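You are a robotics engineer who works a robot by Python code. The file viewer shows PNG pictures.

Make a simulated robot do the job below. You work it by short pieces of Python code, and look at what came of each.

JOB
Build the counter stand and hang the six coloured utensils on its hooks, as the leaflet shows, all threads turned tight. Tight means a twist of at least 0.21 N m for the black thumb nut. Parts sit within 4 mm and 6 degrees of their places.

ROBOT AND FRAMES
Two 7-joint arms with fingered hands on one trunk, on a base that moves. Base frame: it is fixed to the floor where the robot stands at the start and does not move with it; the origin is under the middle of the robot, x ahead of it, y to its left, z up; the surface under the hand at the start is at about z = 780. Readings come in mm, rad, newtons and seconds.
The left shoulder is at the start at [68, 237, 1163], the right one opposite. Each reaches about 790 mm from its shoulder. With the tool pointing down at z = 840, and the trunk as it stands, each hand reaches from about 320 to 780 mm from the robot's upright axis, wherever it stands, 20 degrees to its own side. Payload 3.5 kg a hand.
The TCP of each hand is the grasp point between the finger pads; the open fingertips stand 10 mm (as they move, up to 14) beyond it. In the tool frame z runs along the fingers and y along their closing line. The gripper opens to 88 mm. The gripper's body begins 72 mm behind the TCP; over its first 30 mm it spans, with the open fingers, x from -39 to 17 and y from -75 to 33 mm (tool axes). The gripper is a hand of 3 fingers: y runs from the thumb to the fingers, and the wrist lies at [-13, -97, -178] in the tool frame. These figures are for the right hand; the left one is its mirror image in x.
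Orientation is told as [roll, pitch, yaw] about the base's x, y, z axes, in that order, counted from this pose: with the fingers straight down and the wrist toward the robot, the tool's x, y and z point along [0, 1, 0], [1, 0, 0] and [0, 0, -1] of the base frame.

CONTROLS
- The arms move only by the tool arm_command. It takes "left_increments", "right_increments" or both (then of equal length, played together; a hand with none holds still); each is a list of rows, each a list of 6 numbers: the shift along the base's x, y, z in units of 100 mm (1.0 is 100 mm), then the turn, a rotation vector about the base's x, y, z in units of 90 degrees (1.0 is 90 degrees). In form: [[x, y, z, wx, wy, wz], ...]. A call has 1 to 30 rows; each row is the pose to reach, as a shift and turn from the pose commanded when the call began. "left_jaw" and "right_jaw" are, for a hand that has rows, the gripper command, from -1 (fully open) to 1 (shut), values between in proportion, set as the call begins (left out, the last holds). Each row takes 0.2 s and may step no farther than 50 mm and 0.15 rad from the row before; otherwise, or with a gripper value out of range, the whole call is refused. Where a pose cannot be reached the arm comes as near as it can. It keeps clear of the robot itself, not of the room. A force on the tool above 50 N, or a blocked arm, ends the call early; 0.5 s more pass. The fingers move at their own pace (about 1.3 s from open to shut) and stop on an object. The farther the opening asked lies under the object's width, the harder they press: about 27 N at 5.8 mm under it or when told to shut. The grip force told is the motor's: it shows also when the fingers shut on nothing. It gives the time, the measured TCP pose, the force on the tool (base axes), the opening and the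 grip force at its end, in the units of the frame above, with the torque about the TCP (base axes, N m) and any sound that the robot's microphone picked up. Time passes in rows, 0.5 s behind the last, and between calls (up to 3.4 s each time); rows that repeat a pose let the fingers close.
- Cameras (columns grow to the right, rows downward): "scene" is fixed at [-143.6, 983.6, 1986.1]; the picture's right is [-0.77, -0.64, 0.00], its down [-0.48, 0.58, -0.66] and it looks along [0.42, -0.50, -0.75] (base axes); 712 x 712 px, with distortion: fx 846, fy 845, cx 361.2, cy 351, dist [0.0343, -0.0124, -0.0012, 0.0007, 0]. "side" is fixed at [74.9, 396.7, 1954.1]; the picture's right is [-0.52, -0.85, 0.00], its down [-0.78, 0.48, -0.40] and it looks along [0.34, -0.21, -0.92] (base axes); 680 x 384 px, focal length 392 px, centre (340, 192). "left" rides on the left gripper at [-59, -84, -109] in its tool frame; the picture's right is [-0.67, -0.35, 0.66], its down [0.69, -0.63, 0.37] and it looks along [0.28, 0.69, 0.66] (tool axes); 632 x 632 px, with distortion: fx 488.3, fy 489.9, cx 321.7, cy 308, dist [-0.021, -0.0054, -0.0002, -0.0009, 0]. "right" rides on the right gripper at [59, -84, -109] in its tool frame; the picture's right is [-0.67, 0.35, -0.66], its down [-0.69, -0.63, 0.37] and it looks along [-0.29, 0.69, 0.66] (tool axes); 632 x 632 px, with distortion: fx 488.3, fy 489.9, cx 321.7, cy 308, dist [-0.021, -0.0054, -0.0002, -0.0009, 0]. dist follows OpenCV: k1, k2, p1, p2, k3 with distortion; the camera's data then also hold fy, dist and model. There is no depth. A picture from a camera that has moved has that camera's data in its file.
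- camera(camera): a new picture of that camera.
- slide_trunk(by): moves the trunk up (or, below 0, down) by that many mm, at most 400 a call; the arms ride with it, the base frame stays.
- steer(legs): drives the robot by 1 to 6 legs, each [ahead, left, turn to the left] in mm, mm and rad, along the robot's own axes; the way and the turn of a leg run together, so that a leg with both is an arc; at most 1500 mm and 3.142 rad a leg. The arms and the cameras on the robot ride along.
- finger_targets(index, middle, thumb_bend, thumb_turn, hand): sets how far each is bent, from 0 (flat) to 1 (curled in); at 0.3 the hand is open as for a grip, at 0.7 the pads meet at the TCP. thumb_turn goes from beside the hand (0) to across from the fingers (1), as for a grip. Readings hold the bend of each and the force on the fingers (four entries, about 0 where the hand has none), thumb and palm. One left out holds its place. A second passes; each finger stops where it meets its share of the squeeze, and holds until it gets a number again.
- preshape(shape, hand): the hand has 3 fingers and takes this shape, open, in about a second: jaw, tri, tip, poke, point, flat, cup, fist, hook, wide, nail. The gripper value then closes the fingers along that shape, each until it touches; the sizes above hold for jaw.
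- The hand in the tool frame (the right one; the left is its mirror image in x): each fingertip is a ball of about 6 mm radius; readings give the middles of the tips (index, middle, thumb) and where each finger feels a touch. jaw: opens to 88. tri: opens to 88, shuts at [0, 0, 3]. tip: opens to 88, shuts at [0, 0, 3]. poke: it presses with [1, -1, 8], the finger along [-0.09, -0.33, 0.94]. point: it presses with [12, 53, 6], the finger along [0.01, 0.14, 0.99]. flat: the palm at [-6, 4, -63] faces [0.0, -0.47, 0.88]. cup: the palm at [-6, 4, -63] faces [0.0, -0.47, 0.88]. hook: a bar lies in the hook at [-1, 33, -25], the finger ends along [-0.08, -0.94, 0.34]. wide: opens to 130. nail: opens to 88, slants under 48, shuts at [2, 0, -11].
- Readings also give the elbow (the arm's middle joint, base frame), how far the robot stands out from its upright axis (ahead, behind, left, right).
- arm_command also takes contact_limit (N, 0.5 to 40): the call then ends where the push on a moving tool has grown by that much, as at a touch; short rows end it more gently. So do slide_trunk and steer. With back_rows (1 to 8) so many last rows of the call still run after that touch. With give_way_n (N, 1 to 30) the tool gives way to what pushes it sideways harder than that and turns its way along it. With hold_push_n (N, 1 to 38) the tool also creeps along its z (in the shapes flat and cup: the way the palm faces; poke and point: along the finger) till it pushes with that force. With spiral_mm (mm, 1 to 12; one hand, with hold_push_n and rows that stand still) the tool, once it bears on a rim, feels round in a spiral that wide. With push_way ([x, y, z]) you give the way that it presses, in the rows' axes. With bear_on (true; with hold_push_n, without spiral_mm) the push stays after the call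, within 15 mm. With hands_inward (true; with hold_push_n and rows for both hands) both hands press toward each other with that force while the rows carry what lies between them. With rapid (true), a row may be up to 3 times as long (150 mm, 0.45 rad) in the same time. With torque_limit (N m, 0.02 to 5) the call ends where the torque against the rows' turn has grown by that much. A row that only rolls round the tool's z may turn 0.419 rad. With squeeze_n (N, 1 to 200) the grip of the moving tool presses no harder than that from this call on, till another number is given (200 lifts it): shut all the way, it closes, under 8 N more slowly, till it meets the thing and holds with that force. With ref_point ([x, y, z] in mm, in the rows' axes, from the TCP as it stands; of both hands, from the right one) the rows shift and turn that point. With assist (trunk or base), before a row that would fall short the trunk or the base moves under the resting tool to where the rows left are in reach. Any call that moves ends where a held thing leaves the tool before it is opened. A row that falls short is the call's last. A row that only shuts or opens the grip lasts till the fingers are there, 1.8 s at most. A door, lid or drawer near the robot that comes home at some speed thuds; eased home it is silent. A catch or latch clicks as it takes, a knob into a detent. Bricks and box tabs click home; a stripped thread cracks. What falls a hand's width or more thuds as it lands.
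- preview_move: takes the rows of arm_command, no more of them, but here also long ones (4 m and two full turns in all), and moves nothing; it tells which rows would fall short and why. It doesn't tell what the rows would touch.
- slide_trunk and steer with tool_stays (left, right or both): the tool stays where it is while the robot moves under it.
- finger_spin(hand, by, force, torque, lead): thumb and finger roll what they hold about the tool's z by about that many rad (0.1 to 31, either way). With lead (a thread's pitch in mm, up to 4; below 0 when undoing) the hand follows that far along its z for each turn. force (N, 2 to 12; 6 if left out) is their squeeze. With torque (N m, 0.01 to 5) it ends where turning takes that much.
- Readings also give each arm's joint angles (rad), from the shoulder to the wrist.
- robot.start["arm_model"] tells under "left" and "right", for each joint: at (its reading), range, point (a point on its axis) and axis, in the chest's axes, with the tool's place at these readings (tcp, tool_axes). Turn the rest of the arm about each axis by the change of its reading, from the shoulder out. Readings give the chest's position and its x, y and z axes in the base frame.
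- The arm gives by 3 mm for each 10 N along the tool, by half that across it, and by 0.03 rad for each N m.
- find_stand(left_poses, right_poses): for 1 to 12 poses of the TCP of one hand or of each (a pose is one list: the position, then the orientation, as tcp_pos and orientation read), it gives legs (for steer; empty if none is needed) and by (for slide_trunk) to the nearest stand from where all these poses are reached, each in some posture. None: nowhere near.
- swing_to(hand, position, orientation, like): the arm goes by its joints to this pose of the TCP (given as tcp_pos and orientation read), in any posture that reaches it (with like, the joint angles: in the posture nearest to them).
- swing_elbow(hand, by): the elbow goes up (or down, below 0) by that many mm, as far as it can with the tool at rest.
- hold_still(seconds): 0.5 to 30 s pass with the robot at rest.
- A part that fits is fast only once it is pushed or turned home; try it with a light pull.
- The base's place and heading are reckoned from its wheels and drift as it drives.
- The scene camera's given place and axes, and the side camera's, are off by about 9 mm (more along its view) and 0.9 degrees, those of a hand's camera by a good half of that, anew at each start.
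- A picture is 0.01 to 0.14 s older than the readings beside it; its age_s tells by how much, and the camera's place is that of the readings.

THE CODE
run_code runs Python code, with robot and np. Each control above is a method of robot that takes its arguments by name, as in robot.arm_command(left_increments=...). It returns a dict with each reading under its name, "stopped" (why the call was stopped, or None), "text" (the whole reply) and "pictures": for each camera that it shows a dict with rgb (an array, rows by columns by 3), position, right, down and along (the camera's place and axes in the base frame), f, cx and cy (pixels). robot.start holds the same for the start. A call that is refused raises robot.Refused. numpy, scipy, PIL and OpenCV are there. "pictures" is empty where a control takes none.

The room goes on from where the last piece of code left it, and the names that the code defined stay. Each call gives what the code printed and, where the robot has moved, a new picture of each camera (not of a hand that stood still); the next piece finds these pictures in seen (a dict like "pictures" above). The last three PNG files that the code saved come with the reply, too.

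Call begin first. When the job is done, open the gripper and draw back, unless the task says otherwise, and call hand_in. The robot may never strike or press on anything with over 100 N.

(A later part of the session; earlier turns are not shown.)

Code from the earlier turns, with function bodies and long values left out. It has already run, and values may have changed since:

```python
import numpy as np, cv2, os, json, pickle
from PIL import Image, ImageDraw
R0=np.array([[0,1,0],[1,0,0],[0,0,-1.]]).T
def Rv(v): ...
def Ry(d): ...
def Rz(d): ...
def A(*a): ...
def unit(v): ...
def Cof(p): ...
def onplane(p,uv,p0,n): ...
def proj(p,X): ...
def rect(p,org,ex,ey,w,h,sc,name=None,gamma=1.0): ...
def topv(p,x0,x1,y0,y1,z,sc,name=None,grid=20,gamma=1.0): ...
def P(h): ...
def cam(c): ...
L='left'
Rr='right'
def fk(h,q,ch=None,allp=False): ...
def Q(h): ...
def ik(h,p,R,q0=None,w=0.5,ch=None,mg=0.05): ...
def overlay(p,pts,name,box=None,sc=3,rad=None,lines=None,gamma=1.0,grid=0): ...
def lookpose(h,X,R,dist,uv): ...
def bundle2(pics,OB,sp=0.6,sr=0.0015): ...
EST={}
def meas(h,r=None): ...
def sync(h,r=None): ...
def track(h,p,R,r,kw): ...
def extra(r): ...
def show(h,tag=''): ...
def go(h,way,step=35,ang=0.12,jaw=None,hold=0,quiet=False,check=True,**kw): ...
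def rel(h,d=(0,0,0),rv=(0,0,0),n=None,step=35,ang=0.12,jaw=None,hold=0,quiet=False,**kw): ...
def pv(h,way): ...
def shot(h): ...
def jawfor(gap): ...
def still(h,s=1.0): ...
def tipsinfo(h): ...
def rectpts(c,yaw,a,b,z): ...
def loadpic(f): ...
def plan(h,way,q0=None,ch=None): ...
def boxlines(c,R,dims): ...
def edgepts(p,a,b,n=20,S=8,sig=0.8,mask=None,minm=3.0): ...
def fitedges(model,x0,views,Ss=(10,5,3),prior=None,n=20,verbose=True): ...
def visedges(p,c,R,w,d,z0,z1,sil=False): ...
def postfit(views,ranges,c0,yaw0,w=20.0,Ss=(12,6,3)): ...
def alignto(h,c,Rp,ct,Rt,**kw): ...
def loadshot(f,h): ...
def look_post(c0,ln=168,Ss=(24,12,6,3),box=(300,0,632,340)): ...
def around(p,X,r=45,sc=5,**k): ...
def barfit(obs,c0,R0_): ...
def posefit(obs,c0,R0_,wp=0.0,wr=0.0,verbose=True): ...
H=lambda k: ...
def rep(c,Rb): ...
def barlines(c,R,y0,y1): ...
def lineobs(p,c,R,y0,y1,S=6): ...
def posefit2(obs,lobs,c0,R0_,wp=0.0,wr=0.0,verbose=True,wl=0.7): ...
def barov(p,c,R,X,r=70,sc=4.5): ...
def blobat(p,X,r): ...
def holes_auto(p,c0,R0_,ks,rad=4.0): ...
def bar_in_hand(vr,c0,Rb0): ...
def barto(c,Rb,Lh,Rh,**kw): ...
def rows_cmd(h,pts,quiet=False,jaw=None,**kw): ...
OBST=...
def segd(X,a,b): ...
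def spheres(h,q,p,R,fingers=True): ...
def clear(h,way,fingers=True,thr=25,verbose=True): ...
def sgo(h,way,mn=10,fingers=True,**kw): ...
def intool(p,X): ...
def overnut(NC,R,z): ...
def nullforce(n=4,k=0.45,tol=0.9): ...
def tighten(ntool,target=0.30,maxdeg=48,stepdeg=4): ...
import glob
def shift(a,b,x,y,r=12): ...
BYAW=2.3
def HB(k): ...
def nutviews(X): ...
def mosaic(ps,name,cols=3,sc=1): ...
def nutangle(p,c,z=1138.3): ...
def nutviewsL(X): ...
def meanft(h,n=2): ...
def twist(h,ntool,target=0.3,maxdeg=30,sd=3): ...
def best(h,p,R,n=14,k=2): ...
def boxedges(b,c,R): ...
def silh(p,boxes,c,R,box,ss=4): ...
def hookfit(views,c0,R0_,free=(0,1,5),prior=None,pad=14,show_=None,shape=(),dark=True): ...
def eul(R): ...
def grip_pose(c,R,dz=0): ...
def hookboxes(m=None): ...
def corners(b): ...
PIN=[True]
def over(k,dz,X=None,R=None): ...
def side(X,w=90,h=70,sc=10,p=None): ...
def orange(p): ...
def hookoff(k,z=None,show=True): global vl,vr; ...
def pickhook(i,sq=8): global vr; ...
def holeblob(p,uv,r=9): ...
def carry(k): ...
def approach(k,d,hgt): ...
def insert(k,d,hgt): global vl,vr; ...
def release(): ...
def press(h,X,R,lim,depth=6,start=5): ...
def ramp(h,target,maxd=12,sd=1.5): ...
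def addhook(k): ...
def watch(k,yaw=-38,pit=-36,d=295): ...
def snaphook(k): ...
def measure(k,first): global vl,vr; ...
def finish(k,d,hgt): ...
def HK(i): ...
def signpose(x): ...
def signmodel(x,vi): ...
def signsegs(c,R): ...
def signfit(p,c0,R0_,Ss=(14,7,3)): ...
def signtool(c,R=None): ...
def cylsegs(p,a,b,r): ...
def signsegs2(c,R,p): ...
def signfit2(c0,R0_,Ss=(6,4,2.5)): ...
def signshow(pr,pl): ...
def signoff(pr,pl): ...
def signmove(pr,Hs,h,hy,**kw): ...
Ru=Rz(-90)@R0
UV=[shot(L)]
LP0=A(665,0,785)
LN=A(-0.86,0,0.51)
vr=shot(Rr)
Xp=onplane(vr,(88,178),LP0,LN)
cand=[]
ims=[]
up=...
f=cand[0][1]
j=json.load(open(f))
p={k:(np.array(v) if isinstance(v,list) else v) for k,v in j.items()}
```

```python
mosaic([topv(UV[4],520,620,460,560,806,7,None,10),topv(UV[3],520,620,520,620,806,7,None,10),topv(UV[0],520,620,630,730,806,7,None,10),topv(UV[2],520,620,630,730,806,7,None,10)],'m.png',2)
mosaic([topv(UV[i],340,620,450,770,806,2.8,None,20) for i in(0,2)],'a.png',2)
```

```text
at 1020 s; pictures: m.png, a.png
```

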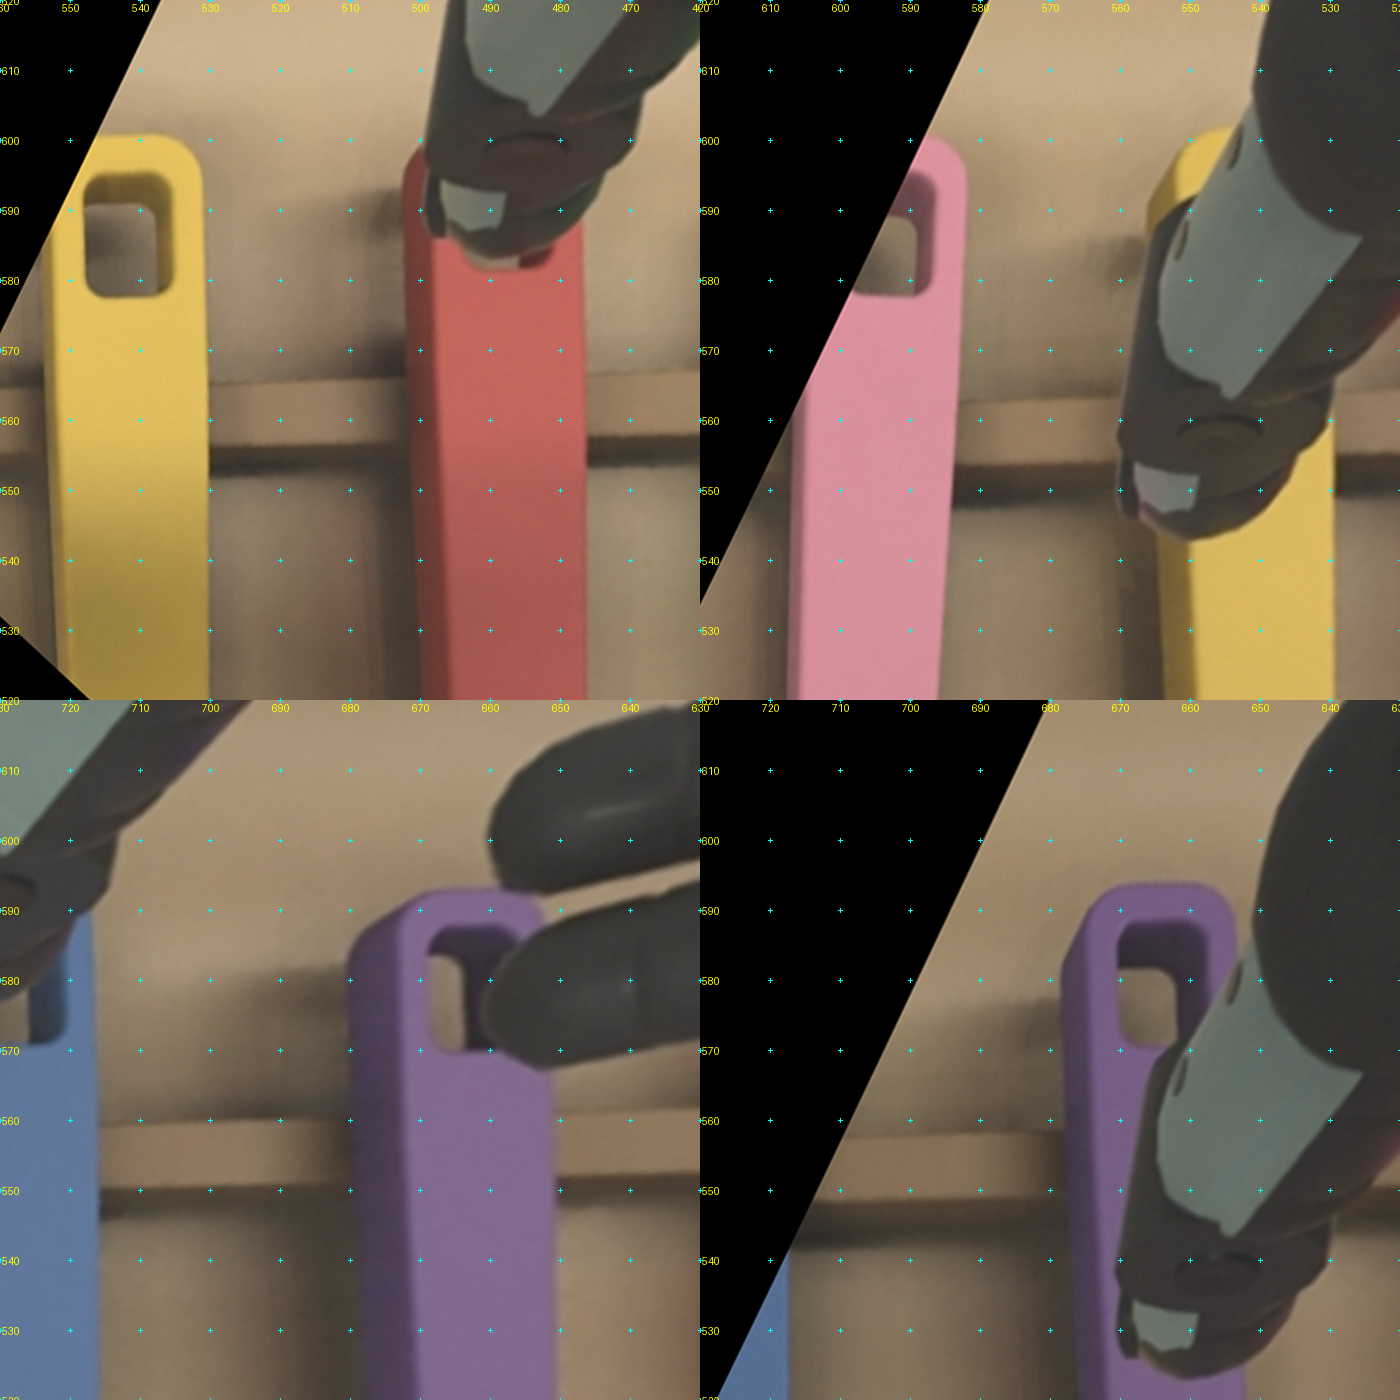

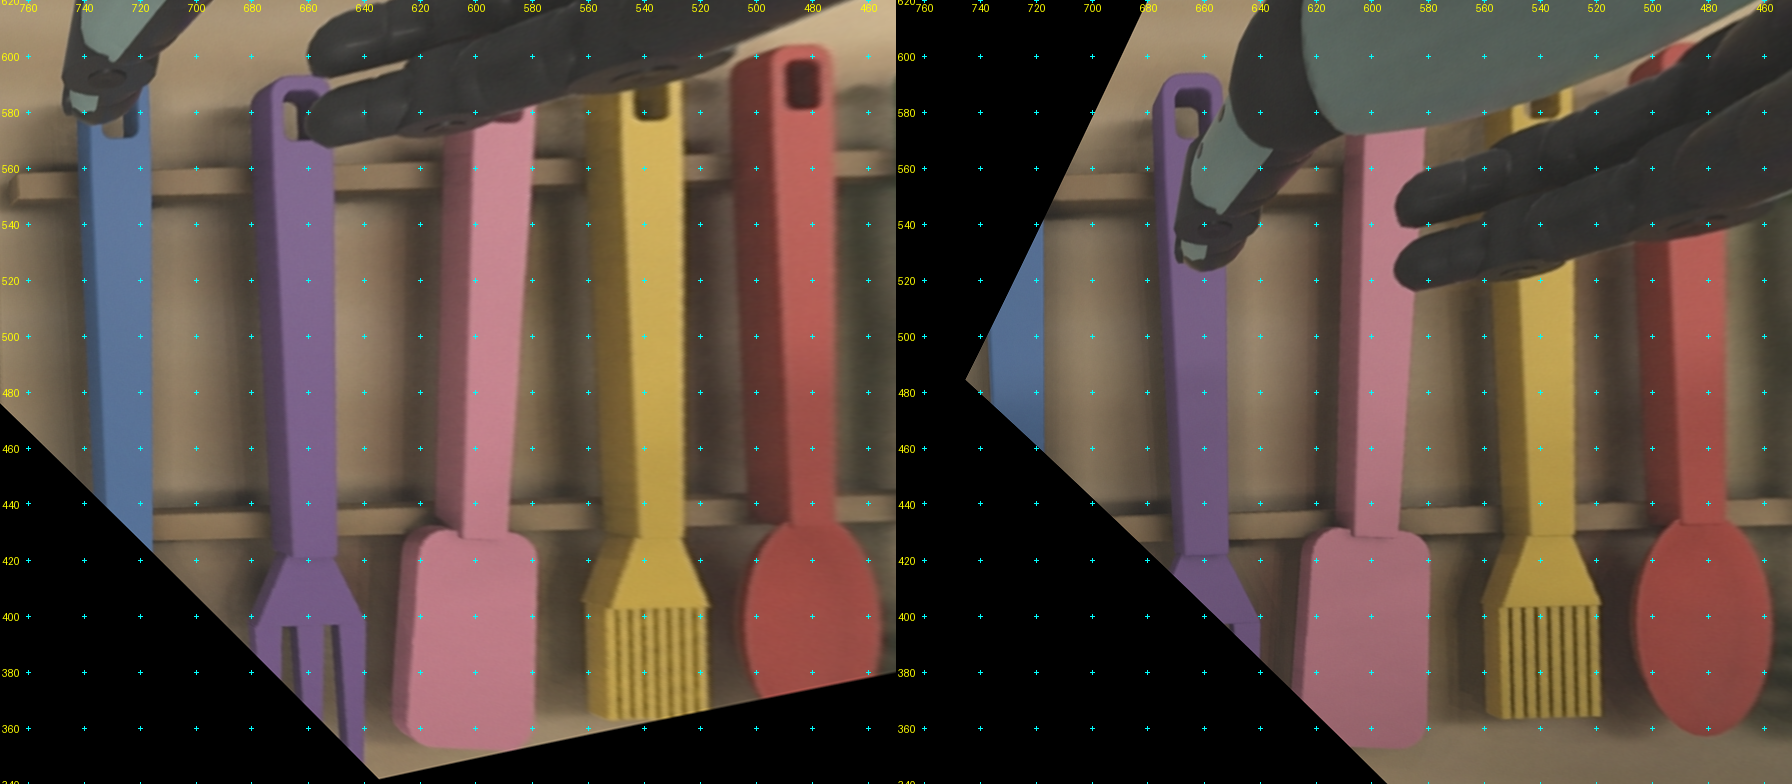

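```python
PIN[0]=False
RV=[]
for p_,R in[(A(450,60,1215),Rz(10)@R0),(A(450,250,1225),Rz(25)@R0)]:
    sgo(Rr,(p_,R),hold=1); RV.append(shot(Rr))
ims=[]; res_={}
for p,ks in zip(RV,[(-145,-87,-29),(29,87,145)]):
    p['th']=0.07; p['tw']=0.04
    for k in ks:
        uv=proj(p,HB(k)+A(-25,0,5))
        try:
            c,R,res=hookfit([p],HB(k),Rz(BYAW),show_=ims,pad=8); print(k,uv.round(),(c-HB(k)).round(1),eul(R).round(1),round(res))
        except Exception as e: print(k,uv,e)
mosaic(ims,'m.png',3,0.8); mosaic(RV,'a.png',2)
```

```text
R t 1021.5 p [ 450.1   57.3 1214.1] est [ 450.    59.3 1214.8] o [ 0.1 -0.3  9.8] F [-0.9  0.5 -0.6] T [ 0.02 -0.04 -0.04] gap 22.6 gf 0.1 el [ 173. -174. 1295.] 
 R t 1023.4 p [ 449.5  250.7 1222.4] est [ 449.9  250.2 1224.4] o [-0.1 -0.2 25. ] F [-1.1  0.7  0.8] T [-0.01  0.04  0.01] gap 22.6 gf 0.1 el [ 283.  -66. 1322.] 
-145 [308. 398.] [ 2.1 -1.2  0. ] [0.  0.  1.9] 43
-87 [234. 311.] [ 2.6 -0.6  0. ] [0.  0.  2.4] 71
-29 [153. 216.] [2.5 0.2 0. ] [0. 0. 2.] 261
29 [316. 477.] [ 2.7 -1.9  0. ] [0.  0.  3.4] 271
87 [261. 376.] [ 2.2 -1.8  0. ] [0.  0.  3.1] 245
145 [206. 274.] [ 1.9 -1.6  0. ] [0.  0.  2.7] 58
at 1023 s; pictures: scene, right, side, m.png, a.png
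```

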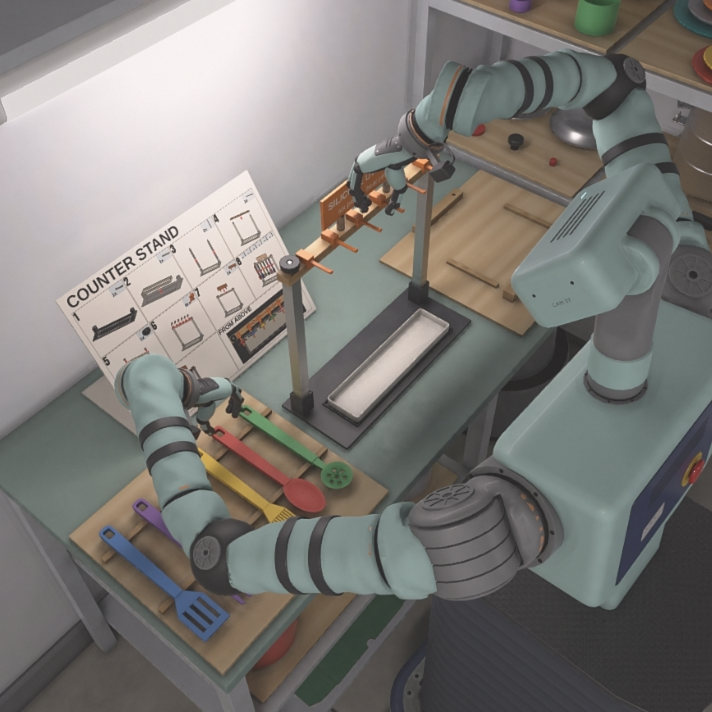

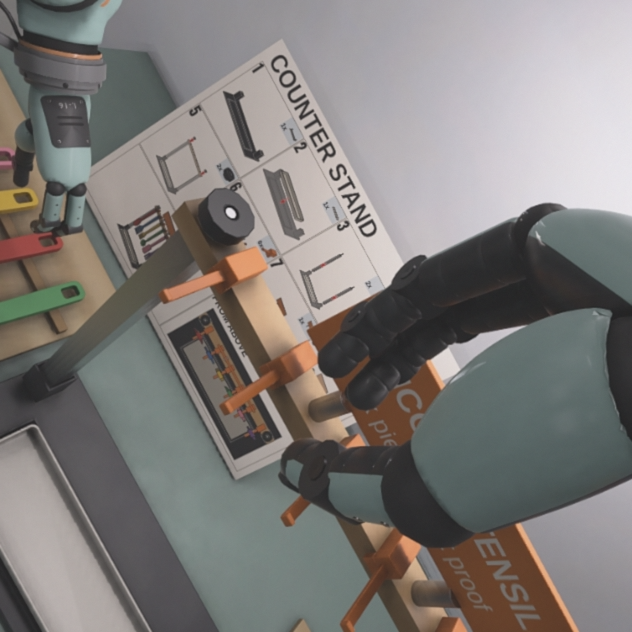

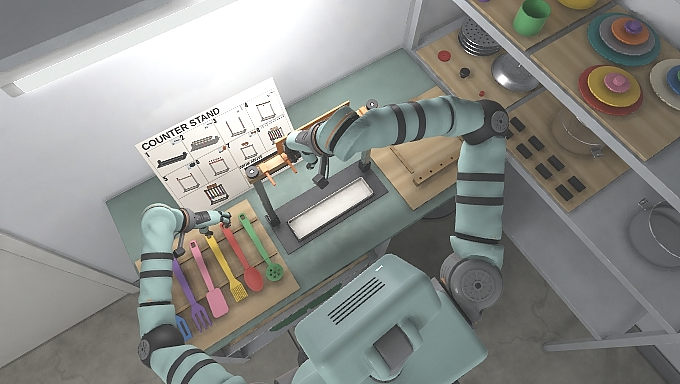

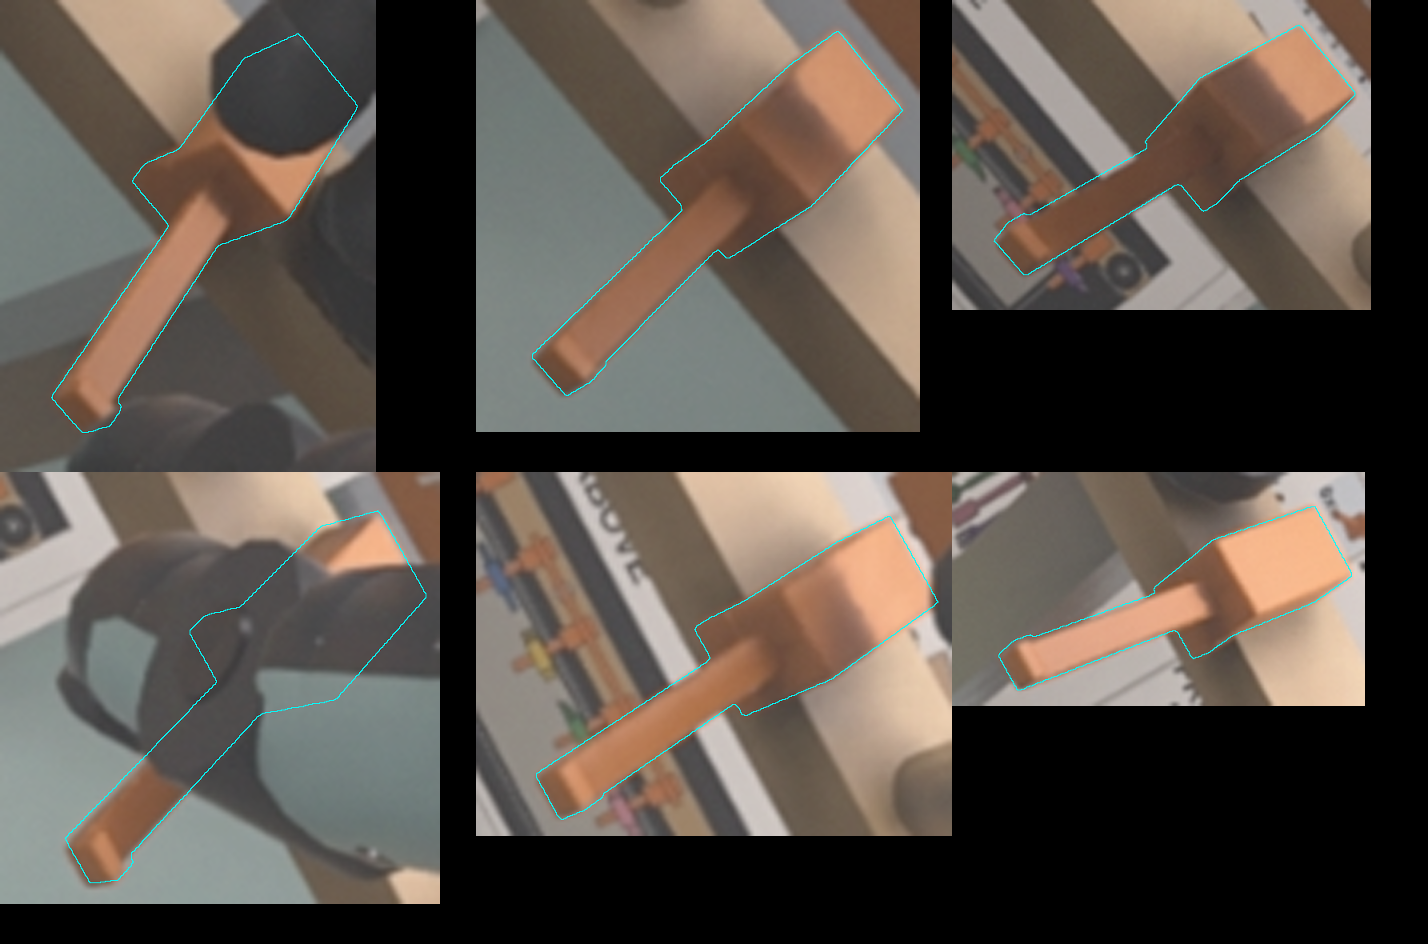

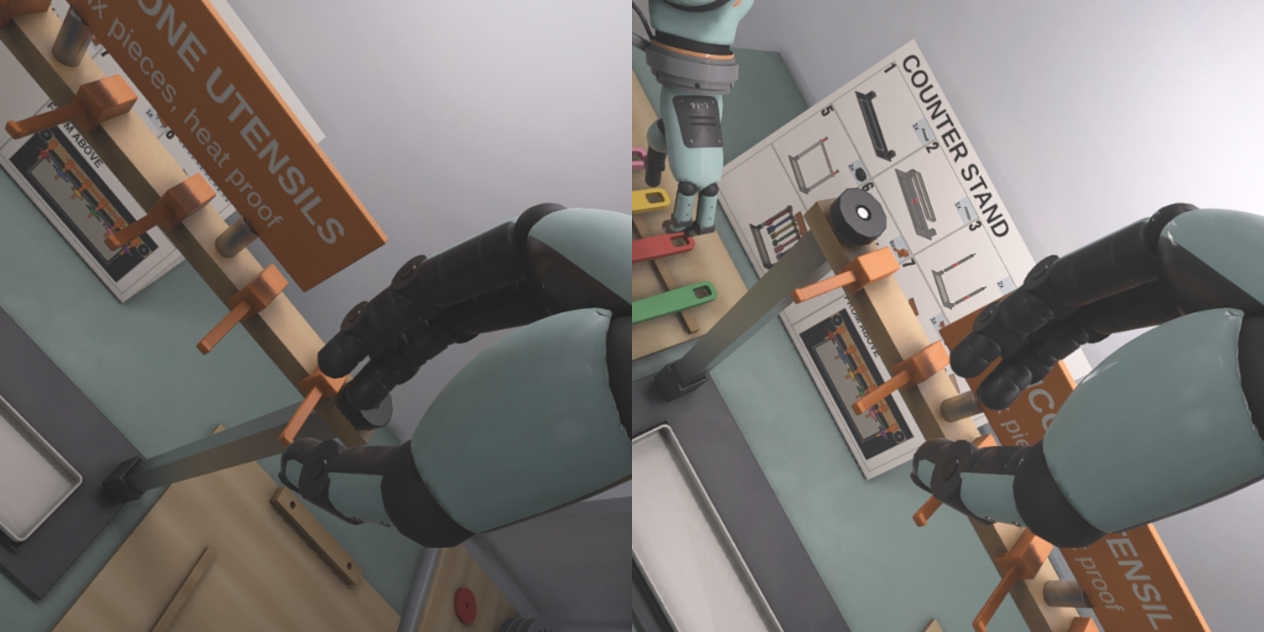

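```python
BC=A(540.0,176.1,1123.6)
for k_ in list(OBST): 
    a,b,r_=OBST[k_]; OBST[k_]=(a+A(2,-1,0),b+A(2,-1,0),r_)
def TIP(k): return HB(k)+Rz(BYAW)@A(-55.4,0,5.7)
for k in(145,29,-145):
  for yaw,pit,d,uv in[(50,-30,250,(170,220)),(60,-30,250,(170,220)),(40,-25,260,(150,220))]:
    Rw=Rz(yaw)@Ry(pit)@R0; pw=lookpose(Rr,TIP(k),Rw,d,uv); cp=pw+Rw@A(59,-84,-109); v=TIP(k)-cp
    q,e=ik(Rr,pw,Rw,Q(Rr),w=0.3); pts=fk(Rr,q,None,True)[2]
    print(k,yaw,'tcp',pw.round(),'az %.0f el %.0f'%(np.degrees(np.arctan2(v[1],v[0])),np.degrees(np.arcsin(-v[2]/d))),q.round(2),round(e,1),'el',pts[3].round(),'wr',pts[5].round(),'clr',clear(Rr,[(A(420,pw[1],1230),Rw),(pw,Rw)],verbose=False))
Rhang=Rz(BYAW)@Ry(-90)@Ru
way=[(A(519,486,900),Ru),(A(510,480,1000),Ry(-45)@Ru),(A(490,440,1000),Rhang),(A(455,390,1000),Rhang),(A(450,320,1010),Rhang),(A(450,320,1060),Rhang),(A(500,320,1060),Rhang)]
plan(L,way); print(pv(L,way))
```

```text
145 50 tcp [ 456.  182. 1164.] az 53 el 20 [ 1.37  1.59 -0.92  2.25  1.76 -0.57  0.44] 0.0 el [ 181. -185. 1240.] wr [ 355.   41. 1269.] clr 31
145 60 tcp [ 481.  180. 1164.] az 63 el 20 [ 1.01  1.26 -0.4   2.02  2.06 -0.99  0.13] 0.0 el [ 230. -167. 1146.] wr [ 405.   24. 1269.] clr 18
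145 40 tcp [ 435.  181. 1184.] az 44 el 27 [ 1.41  1.57 -0.78  2.34  1.67 -0.93  0.93] 0.0 el [ 186. -182. 1246.] wr [ 319.   66. 1304.] clr 56
29 50 tcp [ 461.   66. 1164.] az 53 el 20 [ 1.58  1.89 -1.32  2.08  2.74 -0.57 -0.62] 0.0 el [ 100. -198. 1270.] wr [ 360.  -75. 1269.] clr 31
29 60 tcp [ 485.   64. 1164.] az 63 el 20 [ 0.71  1.18  0.05  1.82  2.34 -1.4  -0.05] 0.0 el [ 198. -177. 1095.] wr [ 410.  -92. 1269.] clr 19
29 40 tcp [ 440.   65. 1184.] az 44 el 27 [ 1.81  1.96 -1.41  2.21  2.25 -0.64  0.05] 0.0 el [  79. -198. 1275.] wr [ 323.  -50. 1304.] clr 56
-145 50 tcp [ 468. -108. 1164.] az 53 el 20 [ 0.65  1.01  0.6   1.52  2.45 -2.11  0.11] 0.0 el [ 196. -163. 1054.] wr [ 367. -249. 1269.] clr 58
-145 60 tcp [ 492. -110. 1164.] az 63 el 20 [ 0.82  1.04  0.46  1.25  2.6  -2.26  0.01] 0.0 el [ 226. -157. 1084.] wr [ 417. -266. 1269.] clr 58
-145 40 tcp [ 447. -109. 1184.] az 44 el 27 [ 0.63  1.04  0.66  1.69  2.35 -2.15  0.37] 0.0 el [ 187. -171. 1061.] wr [ 330. -223. 1304.] clr 58
[519. 486. 900.] [ 0.92  0.79 -0.6   1.47  2.09 -1.66 -0.46] err 0.0 el [ 285.  725. 1037.] wr [ 532.  583. 1078.]
[ 510.  480. 1000.] [ 0.63  0.86 -0.3   2.14  1.44 -1.32 -0.55] err 0.0 el [ 220.  765. 1004.] wr [ 393.  577. 1135.]
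[ 490.  440. 1000.] [ 0.2   0.52 -0.38  2.28  0.42 -0.61 -1.13] err 0.0 el [109. 701. 897.] wr [ 308.  530. 1013.]
[ 455.  390. 1000.] [ 0.15  0.34 -0.49  2.35  0.27 -0.73 -1.14] err 0.0 el [ 88. 648. 872.] wr [ 273.  480. 1013.]
[ 450.  320. 1010.] [ 0.19  0.1  -0.62  2.28  0.11 -0.83 -1.15] err 0.0 el [ 96. 573. 861.] wr [ 268.  410. 1023.]
[ 450.  320. 1060.] [ 0.3   0.03 -0.58  2.36  0.22 -1.07 -1.12] err 0.0 el [126. 551. 867.] wr [ 268.  410. 1073.]
[ 500.  320. 1060.] [ 0.42  0.06 -0.49  2.21  0.29 -1.   -1.13] err 0.0 el [166. 556. 879.] wr [ 318.  410. 1073.]
every row is in reach
left fingertips at the last pose, as now bent (base frame): [[504.0, 297.0, 1055.0], [504.0, 296.0, 1069.0], [501.0, 344.0, 1060.0]]
at 1023 s; pictures: scene, side
```

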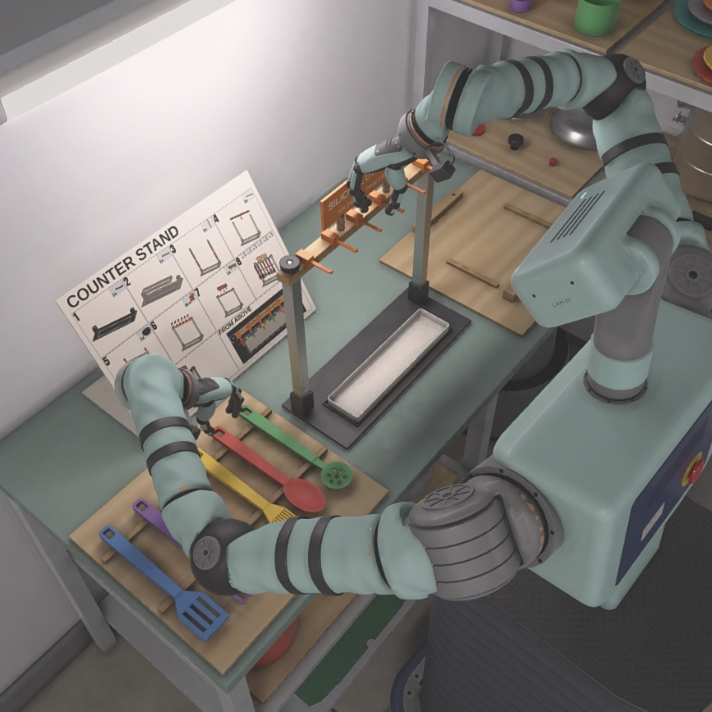

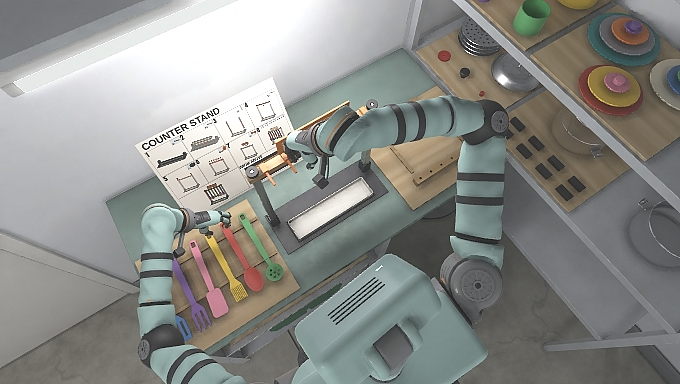

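```python
src='''
UT={'red':((604.5,487.5),(432.5,483.5),145),'blue':((594,727.5),(422,725),87),'yellow':((600.5,541.8),(428,538),29),
    'green':((602.5,426),(429,422),-29),'pink':((600.5,593),(428.5,600),-87),'purple':((593,664.5),(421.5,661.5),-145)}
def hw(X): return 10.85+(X-8)*(10.85-7.75)/165.5
def upose(nm):
    e,n,k=UT[nm]; e=A(*e,802.6); n=A(*n,802.6); d=unit(e-n); return e-14.5*d,Rz(np.degrees(np.arctan2(d[1],d[0])))
def usegs(c,R,p,rng,end=False,hole=False,inner=True):
    v=R.T@(p['position']-c); S=[]; P_=lambda X,Y,Z:c+R@A(X,Y,Z)
    for X0,X1 in rng:
        for i in(-1,1):
            for j in(-1,1):
                f1=v[1]*i>10; f2=v[2]*j>5
                if f1!=f2: S.append((P_(X0,i*(hw(X0)-0.25),j*4.75),P_(X1,i*(hw(X1)-0.25),j*4.75)))
    j=1 if v[2]>0 else -1
    if end:
        jj=-j if v[0]>14.5 else j
        S.append((P_(14.3,-5,jj*4.8),P_(14.3,5,jj*4.8)))
    if hole:
        i=1 if v[1]>0 else -1; a=1 if v[0]>0 else -1
        S.append((P_(-5.5,i*6.5,j*5),P_(5.5,i*6.5,j*5))); S.append((P_(a*8.8,-3.5,j*5),P_(a*8.8,3.5,j*5)))
    return S
def fingermask(p):
    f=cv2.GaussianBlur(p['rgb'].astype(np.float32),(0,0),1); mx=f.max(2); mn=f.min(2)
    m=(((mx-mn)<16)&(mx<75)).astype(np.uint8); m=cv2.morphologyEx(m,cv2.MORPH_OPEN,np.ones((7,7),np.uint8)); m=cv2.dilate(m,np.ones((9,9),np.uint8))
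    p['mask']=lambda u:m[int(np.clip(u[1],0,631)),int(np.clip(u[0],0,631))]>0
def ufit(views,specs,c0,R0_,prior,Ss=(9,5,3),piv=-70.0,off=0.001,verbose=False):
    g0=c0+R0_@A(piv,0,0)
    def pose(x,vi=0):
        R=R0_@Rv(np.radians(x[3:6])); return g0+R0_@x[:3]+(x[6:9] if vi==1 else 0)-R@A(piv,0,0),R
    x=fitedges(lambda x,vi:usegs(*pose(x,vi),views[vi],**specs[vi]),np.zeros(9),views,Ss=Ss,prior=list(prior)+[off]*3,n=14,verbose=verbose)
    return [pose(x,vi) for vi in range(len(views))]
def uover(p,c,R,spec,box=None,sc=2.5):
    S=usegs(c,R,p,**spec); uv=proj(p,np.array([q for s in S for q in s]))
    if box is None:
        m=np.clip(uv,0,631); x0,y0=m.min(0)-35; x1,y1=m.max(0)+35; box=(int(max(0,x0)),int(max(0,y0)),int(min(632,x1)),int(min(632,y1))); sc=min(6,620/max(box[2]-box[0],box[3]-box[1]))
    return overlay(p,[],None,box=box,sc=sc,lines=S)
'''
open('lib10.py','w').write(src); exec(src)
def watchR(k,yaw=42,pit=-30,d=255,uv=(160,220)):
    Rw=Rz(yaw)@Ry(pit)@R0; pw=lookpose(Rr,TIP(k),Rw,d,uv)
    sgo(Rr,[(A(425,(pw[1]+EST[Rr][0][1])/2,max(1195,(EST[Rr][0][2]+pw[2])/2+10)),Rw),(pw,Rw)],mn=20)
watchR(145)
def gpose(c,R,dz=0): return c+R@A(-70.5,0,0)+A(0,0.5,2.8+dz),Rz(eul(R)[2])@Ru
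c,R=upose('red')
sgo(L,gpose(c,R,30),jaw=jawfor(34),hold=2)
vl=shot(L); fingermask(vl); spec=dict(rng=[(-150,-75)])
(c1,R1),=ufit([vl],[spec],c,R,[.01,3,1,.01,.01,1],verbose=True); print(c1,eul(R1))
mosaic([uover(vl,c1,R1,spec),topv(vl,420,620,440,540,807.6,4,None,10)],'m.png',2)
```

```text
R t 1025.3 p [ 437.3  178.9 1169. ] est [ 437.2  180.8 1168.6] o [  0.1 -30.3  42.2] F [0.2 0.1 0.1] T [0.01 0.05 0.02] gap 22.7 gf 0.0 el [ 169. -190. 1236.] 
 L t 1026.3 p [519.6 487.2 837. ] est [519.5 486.3 835.8] o [  0.1   0.  -88.6] F [ 0.3  0.  -0.1] T [0.01 0.03 0.01] gap 36.2 gf 0.0 el [ 270.  714. 1007.] 
fit [-0.    1.98  4.22 -0.   -0.    0.26  0.    0.    0.  ] med 0.2 0.0:14/0.1 0.1:13/-0.0
[589.95  489.457 806.823] [-0.    -0.     1.591]
at 1026 s; pictures: scene, right, left, side, m.png
```

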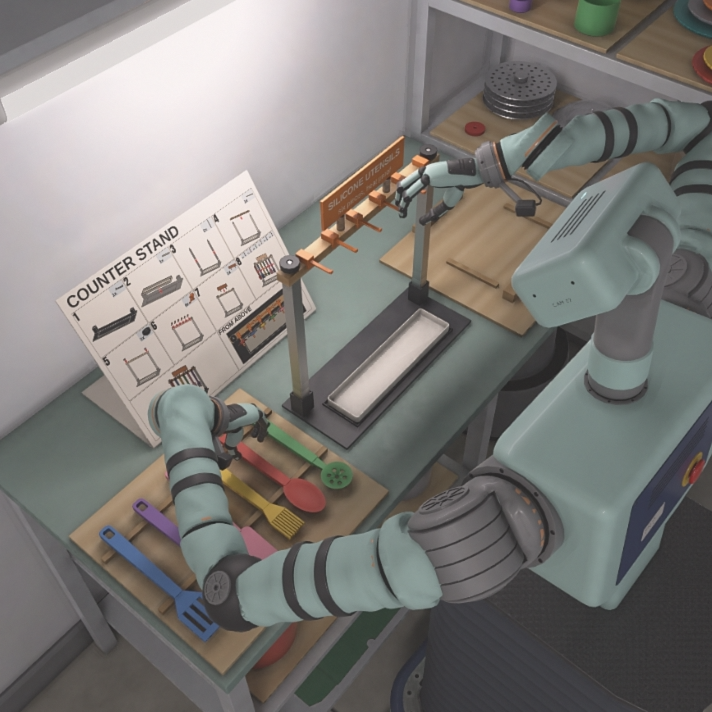

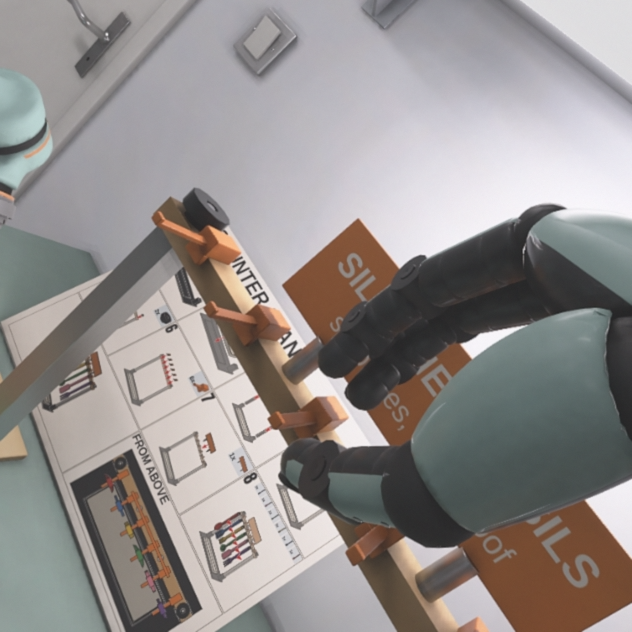

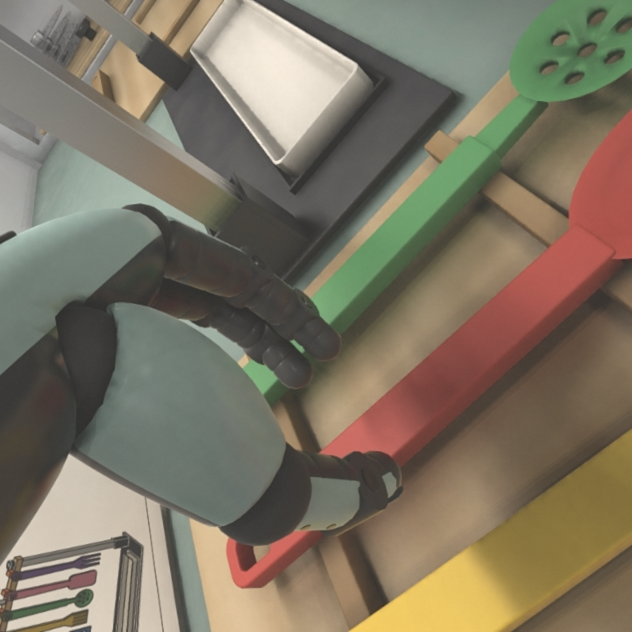

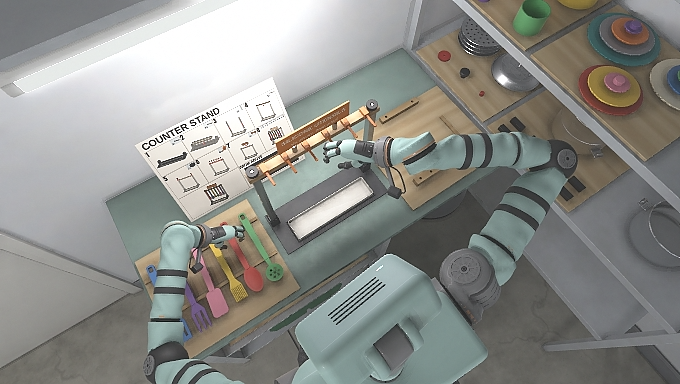

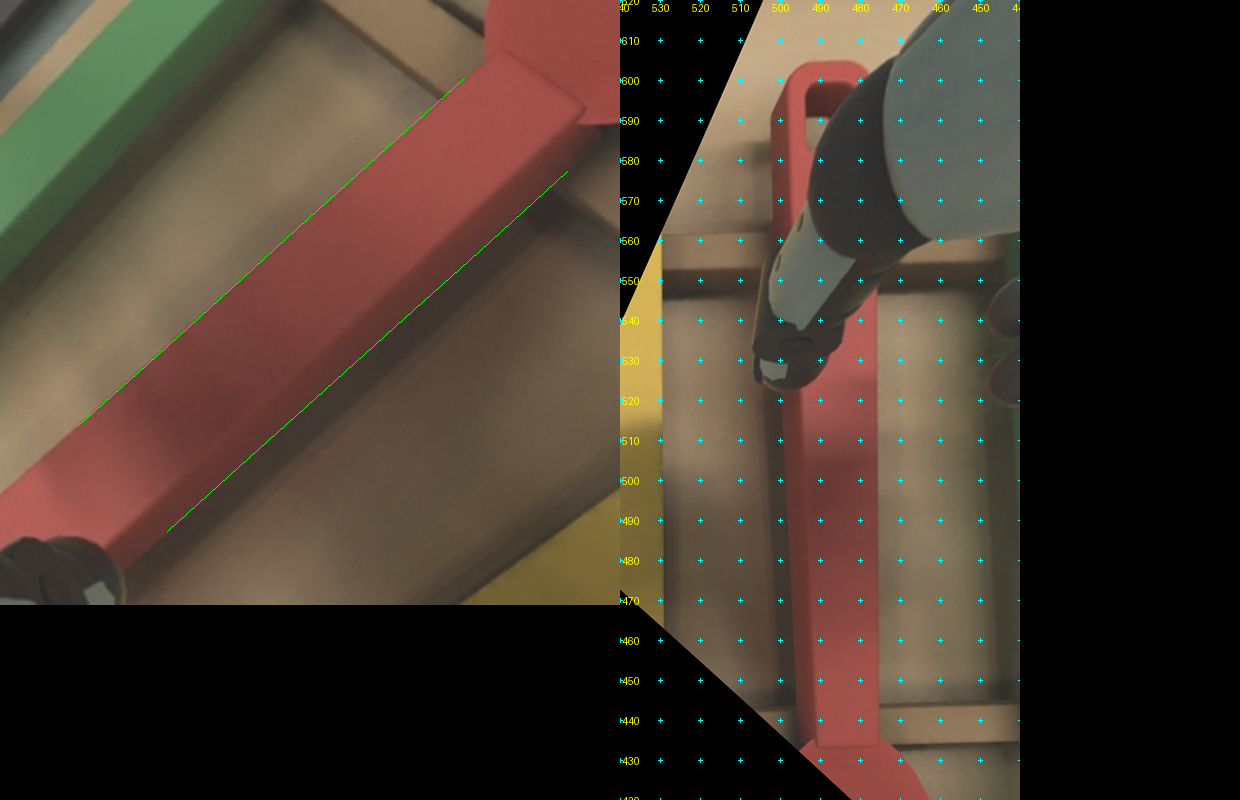

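```python
import inspect
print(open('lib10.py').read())
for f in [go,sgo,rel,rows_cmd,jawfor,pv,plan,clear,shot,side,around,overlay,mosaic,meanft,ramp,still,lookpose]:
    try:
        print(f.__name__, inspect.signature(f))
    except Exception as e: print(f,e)
print(P(L),P(Rr))
```

```text
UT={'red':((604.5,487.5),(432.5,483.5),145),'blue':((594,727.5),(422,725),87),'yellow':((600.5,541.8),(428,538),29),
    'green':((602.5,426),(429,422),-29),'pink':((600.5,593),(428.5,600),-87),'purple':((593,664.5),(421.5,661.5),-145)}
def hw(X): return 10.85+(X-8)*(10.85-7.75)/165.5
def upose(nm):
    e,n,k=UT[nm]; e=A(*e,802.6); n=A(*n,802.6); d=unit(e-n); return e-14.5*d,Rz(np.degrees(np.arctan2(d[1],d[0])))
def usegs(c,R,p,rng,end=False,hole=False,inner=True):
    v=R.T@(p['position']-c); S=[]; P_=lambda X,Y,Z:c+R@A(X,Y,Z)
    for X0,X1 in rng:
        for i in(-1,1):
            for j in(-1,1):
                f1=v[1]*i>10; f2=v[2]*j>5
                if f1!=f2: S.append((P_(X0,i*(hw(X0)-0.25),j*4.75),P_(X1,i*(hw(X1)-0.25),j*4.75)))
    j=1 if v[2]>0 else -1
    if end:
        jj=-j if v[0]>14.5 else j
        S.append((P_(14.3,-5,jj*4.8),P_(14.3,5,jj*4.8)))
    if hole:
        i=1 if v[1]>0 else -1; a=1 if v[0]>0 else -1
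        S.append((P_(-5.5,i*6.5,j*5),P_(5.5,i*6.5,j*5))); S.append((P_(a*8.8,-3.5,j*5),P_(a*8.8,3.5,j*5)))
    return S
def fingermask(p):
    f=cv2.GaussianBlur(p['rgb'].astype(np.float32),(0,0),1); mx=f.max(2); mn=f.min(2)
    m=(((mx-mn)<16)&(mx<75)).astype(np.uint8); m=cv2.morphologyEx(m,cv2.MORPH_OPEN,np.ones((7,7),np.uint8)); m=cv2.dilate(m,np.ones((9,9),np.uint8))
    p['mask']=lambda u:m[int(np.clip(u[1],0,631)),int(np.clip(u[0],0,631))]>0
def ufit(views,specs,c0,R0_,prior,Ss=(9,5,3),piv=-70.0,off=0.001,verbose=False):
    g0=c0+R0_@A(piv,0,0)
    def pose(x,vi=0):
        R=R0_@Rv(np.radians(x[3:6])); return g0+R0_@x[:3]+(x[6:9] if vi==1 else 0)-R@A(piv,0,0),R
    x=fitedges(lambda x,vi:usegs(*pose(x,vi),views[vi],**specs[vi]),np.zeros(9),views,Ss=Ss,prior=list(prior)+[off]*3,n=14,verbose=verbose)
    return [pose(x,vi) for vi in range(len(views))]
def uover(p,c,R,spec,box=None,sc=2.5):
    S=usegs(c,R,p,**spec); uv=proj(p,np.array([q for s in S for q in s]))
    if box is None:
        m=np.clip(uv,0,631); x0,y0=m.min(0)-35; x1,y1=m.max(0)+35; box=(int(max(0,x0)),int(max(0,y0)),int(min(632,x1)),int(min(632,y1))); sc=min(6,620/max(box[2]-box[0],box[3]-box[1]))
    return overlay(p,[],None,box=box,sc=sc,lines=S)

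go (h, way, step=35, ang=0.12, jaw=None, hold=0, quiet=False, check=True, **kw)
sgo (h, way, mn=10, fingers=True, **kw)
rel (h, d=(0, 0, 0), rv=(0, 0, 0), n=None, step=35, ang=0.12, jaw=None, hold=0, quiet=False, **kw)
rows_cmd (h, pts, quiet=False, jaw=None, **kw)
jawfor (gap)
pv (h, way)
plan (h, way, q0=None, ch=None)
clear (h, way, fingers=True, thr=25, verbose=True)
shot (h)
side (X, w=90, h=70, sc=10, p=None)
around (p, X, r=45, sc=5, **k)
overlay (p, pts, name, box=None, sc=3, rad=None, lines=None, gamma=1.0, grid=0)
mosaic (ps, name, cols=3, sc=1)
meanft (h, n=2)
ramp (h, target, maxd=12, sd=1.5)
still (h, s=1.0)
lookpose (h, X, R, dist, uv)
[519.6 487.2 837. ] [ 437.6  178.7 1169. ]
at 1026 s; pictures: none, as the robot has not moved
```

```python
import glob
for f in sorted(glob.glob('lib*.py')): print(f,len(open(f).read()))
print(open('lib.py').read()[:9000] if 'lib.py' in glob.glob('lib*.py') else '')
from PIL import Image
vl=shot(L); vr=shot(Rr); vs=cam('scene')
Image.fromarray(vl['rgb']).save('a.png');Image.fromarray(vr['rgb']).save('b.png');Image.fromarray(vs['rgb']).save('c.png')
```

```text
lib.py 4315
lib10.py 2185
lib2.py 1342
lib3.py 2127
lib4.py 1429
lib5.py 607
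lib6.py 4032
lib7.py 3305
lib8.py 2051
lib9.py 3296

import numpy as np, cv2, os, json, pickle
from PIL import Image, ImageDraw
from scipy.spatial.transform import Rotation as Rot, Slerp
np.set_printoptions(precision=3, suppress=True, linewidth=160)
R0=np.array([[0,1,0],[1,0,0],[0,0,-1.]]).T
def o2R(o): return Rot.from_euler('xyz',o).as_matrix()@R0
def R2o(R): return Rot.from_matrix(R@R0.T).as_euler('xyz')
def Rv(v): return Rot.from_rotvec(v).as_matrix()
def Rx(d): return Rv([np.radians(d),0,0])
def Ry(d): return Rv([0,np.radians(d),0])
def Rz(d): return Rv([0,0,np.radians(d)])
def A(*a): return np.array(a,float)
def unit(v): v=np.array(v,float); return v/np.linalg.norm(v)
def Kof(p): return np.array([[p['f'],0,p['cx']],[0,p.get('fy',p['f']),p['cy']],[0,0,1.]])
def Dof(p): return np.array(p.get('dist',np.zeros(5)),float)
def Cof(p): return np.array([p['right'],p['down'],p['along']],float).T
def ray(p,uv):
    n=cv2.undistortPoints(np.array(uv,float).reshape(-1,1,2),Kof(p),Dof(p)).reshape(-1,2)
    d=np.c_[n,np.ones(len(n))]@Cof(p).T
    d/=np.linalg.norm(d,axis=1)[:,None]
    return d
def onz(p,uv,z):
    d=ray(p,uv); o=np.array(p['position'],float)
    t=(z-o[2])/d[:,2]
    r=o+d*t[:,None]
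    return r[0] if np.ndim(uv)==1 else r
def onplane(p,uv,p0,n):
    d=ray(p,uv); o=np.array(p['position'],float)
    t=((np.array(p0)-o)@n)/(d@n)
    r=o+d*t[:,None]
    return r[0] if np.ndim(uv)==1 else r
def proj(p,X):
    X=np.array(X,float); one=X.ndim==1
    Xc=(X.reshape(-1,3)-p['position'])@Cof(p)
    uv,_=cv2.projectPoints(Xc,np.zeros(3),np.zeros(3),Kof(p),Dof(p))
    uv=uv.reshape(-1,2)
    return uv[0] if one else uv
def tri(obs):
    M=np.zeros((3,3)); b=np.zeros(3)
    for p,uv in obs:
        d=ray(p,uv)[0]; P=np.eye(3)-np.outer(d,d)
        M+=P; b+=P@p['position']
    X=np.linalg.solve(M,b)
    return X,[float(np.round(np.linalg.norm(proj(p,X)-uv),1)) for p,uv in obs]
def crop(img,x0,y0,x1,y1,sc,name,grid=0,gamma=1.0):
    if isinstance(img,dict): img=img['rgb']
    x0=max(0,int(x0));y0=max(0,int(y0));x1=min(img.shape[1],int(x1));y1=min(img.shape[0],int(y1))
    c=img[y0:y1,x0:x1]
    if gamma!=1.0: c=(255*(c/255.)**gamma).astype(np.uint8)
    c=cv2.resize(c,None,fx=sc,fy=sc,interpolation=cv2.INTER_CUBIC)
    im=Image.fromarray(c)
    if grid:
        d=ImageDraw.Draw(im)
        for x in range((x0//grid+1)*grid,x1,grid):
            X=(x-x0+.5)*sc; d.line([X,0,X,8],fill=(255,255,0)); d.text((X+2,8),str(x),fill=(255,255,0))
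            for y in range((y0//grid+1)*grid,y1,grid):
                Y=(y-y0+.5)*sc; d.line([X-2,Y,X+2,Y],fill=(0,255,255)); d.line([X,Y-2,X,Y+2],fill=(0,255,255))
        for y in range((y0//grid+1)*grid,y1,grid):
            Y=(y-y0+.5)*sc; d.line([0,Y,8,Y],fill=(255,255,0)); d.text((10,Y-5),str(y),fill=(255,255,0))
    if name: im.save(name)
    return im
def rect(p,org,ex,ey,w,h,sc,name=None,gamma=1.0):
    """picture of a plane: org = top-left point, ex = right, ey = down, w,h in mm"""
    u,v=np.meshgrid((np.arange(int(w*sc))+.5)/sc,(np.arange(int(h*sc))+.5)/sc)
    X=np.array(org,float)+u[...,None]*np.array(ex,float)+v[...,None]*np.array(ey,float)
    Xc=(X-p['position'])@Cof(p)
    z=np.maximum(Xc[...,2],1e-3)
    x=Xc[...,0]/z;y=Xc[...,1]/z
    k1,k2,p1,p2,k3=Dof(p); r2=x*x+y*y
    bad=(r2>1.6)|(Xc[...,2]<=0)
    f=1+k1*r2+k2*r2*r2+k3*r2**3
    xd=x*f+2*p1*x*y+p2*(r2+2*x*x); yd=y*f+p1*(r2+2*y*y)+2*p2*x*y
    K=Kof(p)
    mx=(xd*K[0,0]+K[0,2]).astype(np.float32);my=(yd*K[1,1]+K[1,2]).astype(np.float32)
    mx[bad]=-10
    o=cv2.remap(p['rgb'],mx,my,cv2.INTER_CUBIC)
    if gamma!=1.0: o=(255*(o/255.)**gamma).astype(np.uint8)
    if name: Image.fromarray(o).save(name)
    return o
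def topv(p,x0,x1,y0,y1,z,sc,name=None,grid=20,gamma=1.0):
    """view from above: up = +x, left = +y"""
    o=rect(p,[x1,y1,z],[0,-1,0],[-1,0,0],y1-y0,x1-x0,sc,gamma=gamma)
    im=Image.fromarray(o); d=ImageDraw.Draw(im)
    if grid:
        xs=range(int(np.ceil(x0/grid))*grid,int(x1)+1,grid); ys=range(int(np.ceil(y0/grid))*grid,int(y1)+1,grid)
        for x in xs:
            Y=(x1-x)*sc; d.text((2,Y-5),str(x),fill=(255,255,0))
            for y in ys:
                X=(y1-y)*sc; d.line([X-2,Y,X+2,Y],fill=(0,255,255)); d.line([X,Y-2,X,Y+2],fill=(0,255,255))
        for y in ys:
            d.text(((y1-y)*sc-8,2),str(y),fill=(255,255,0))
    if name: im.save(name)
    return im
at 1026 s; pictures: a.png, b.png, c.png
```

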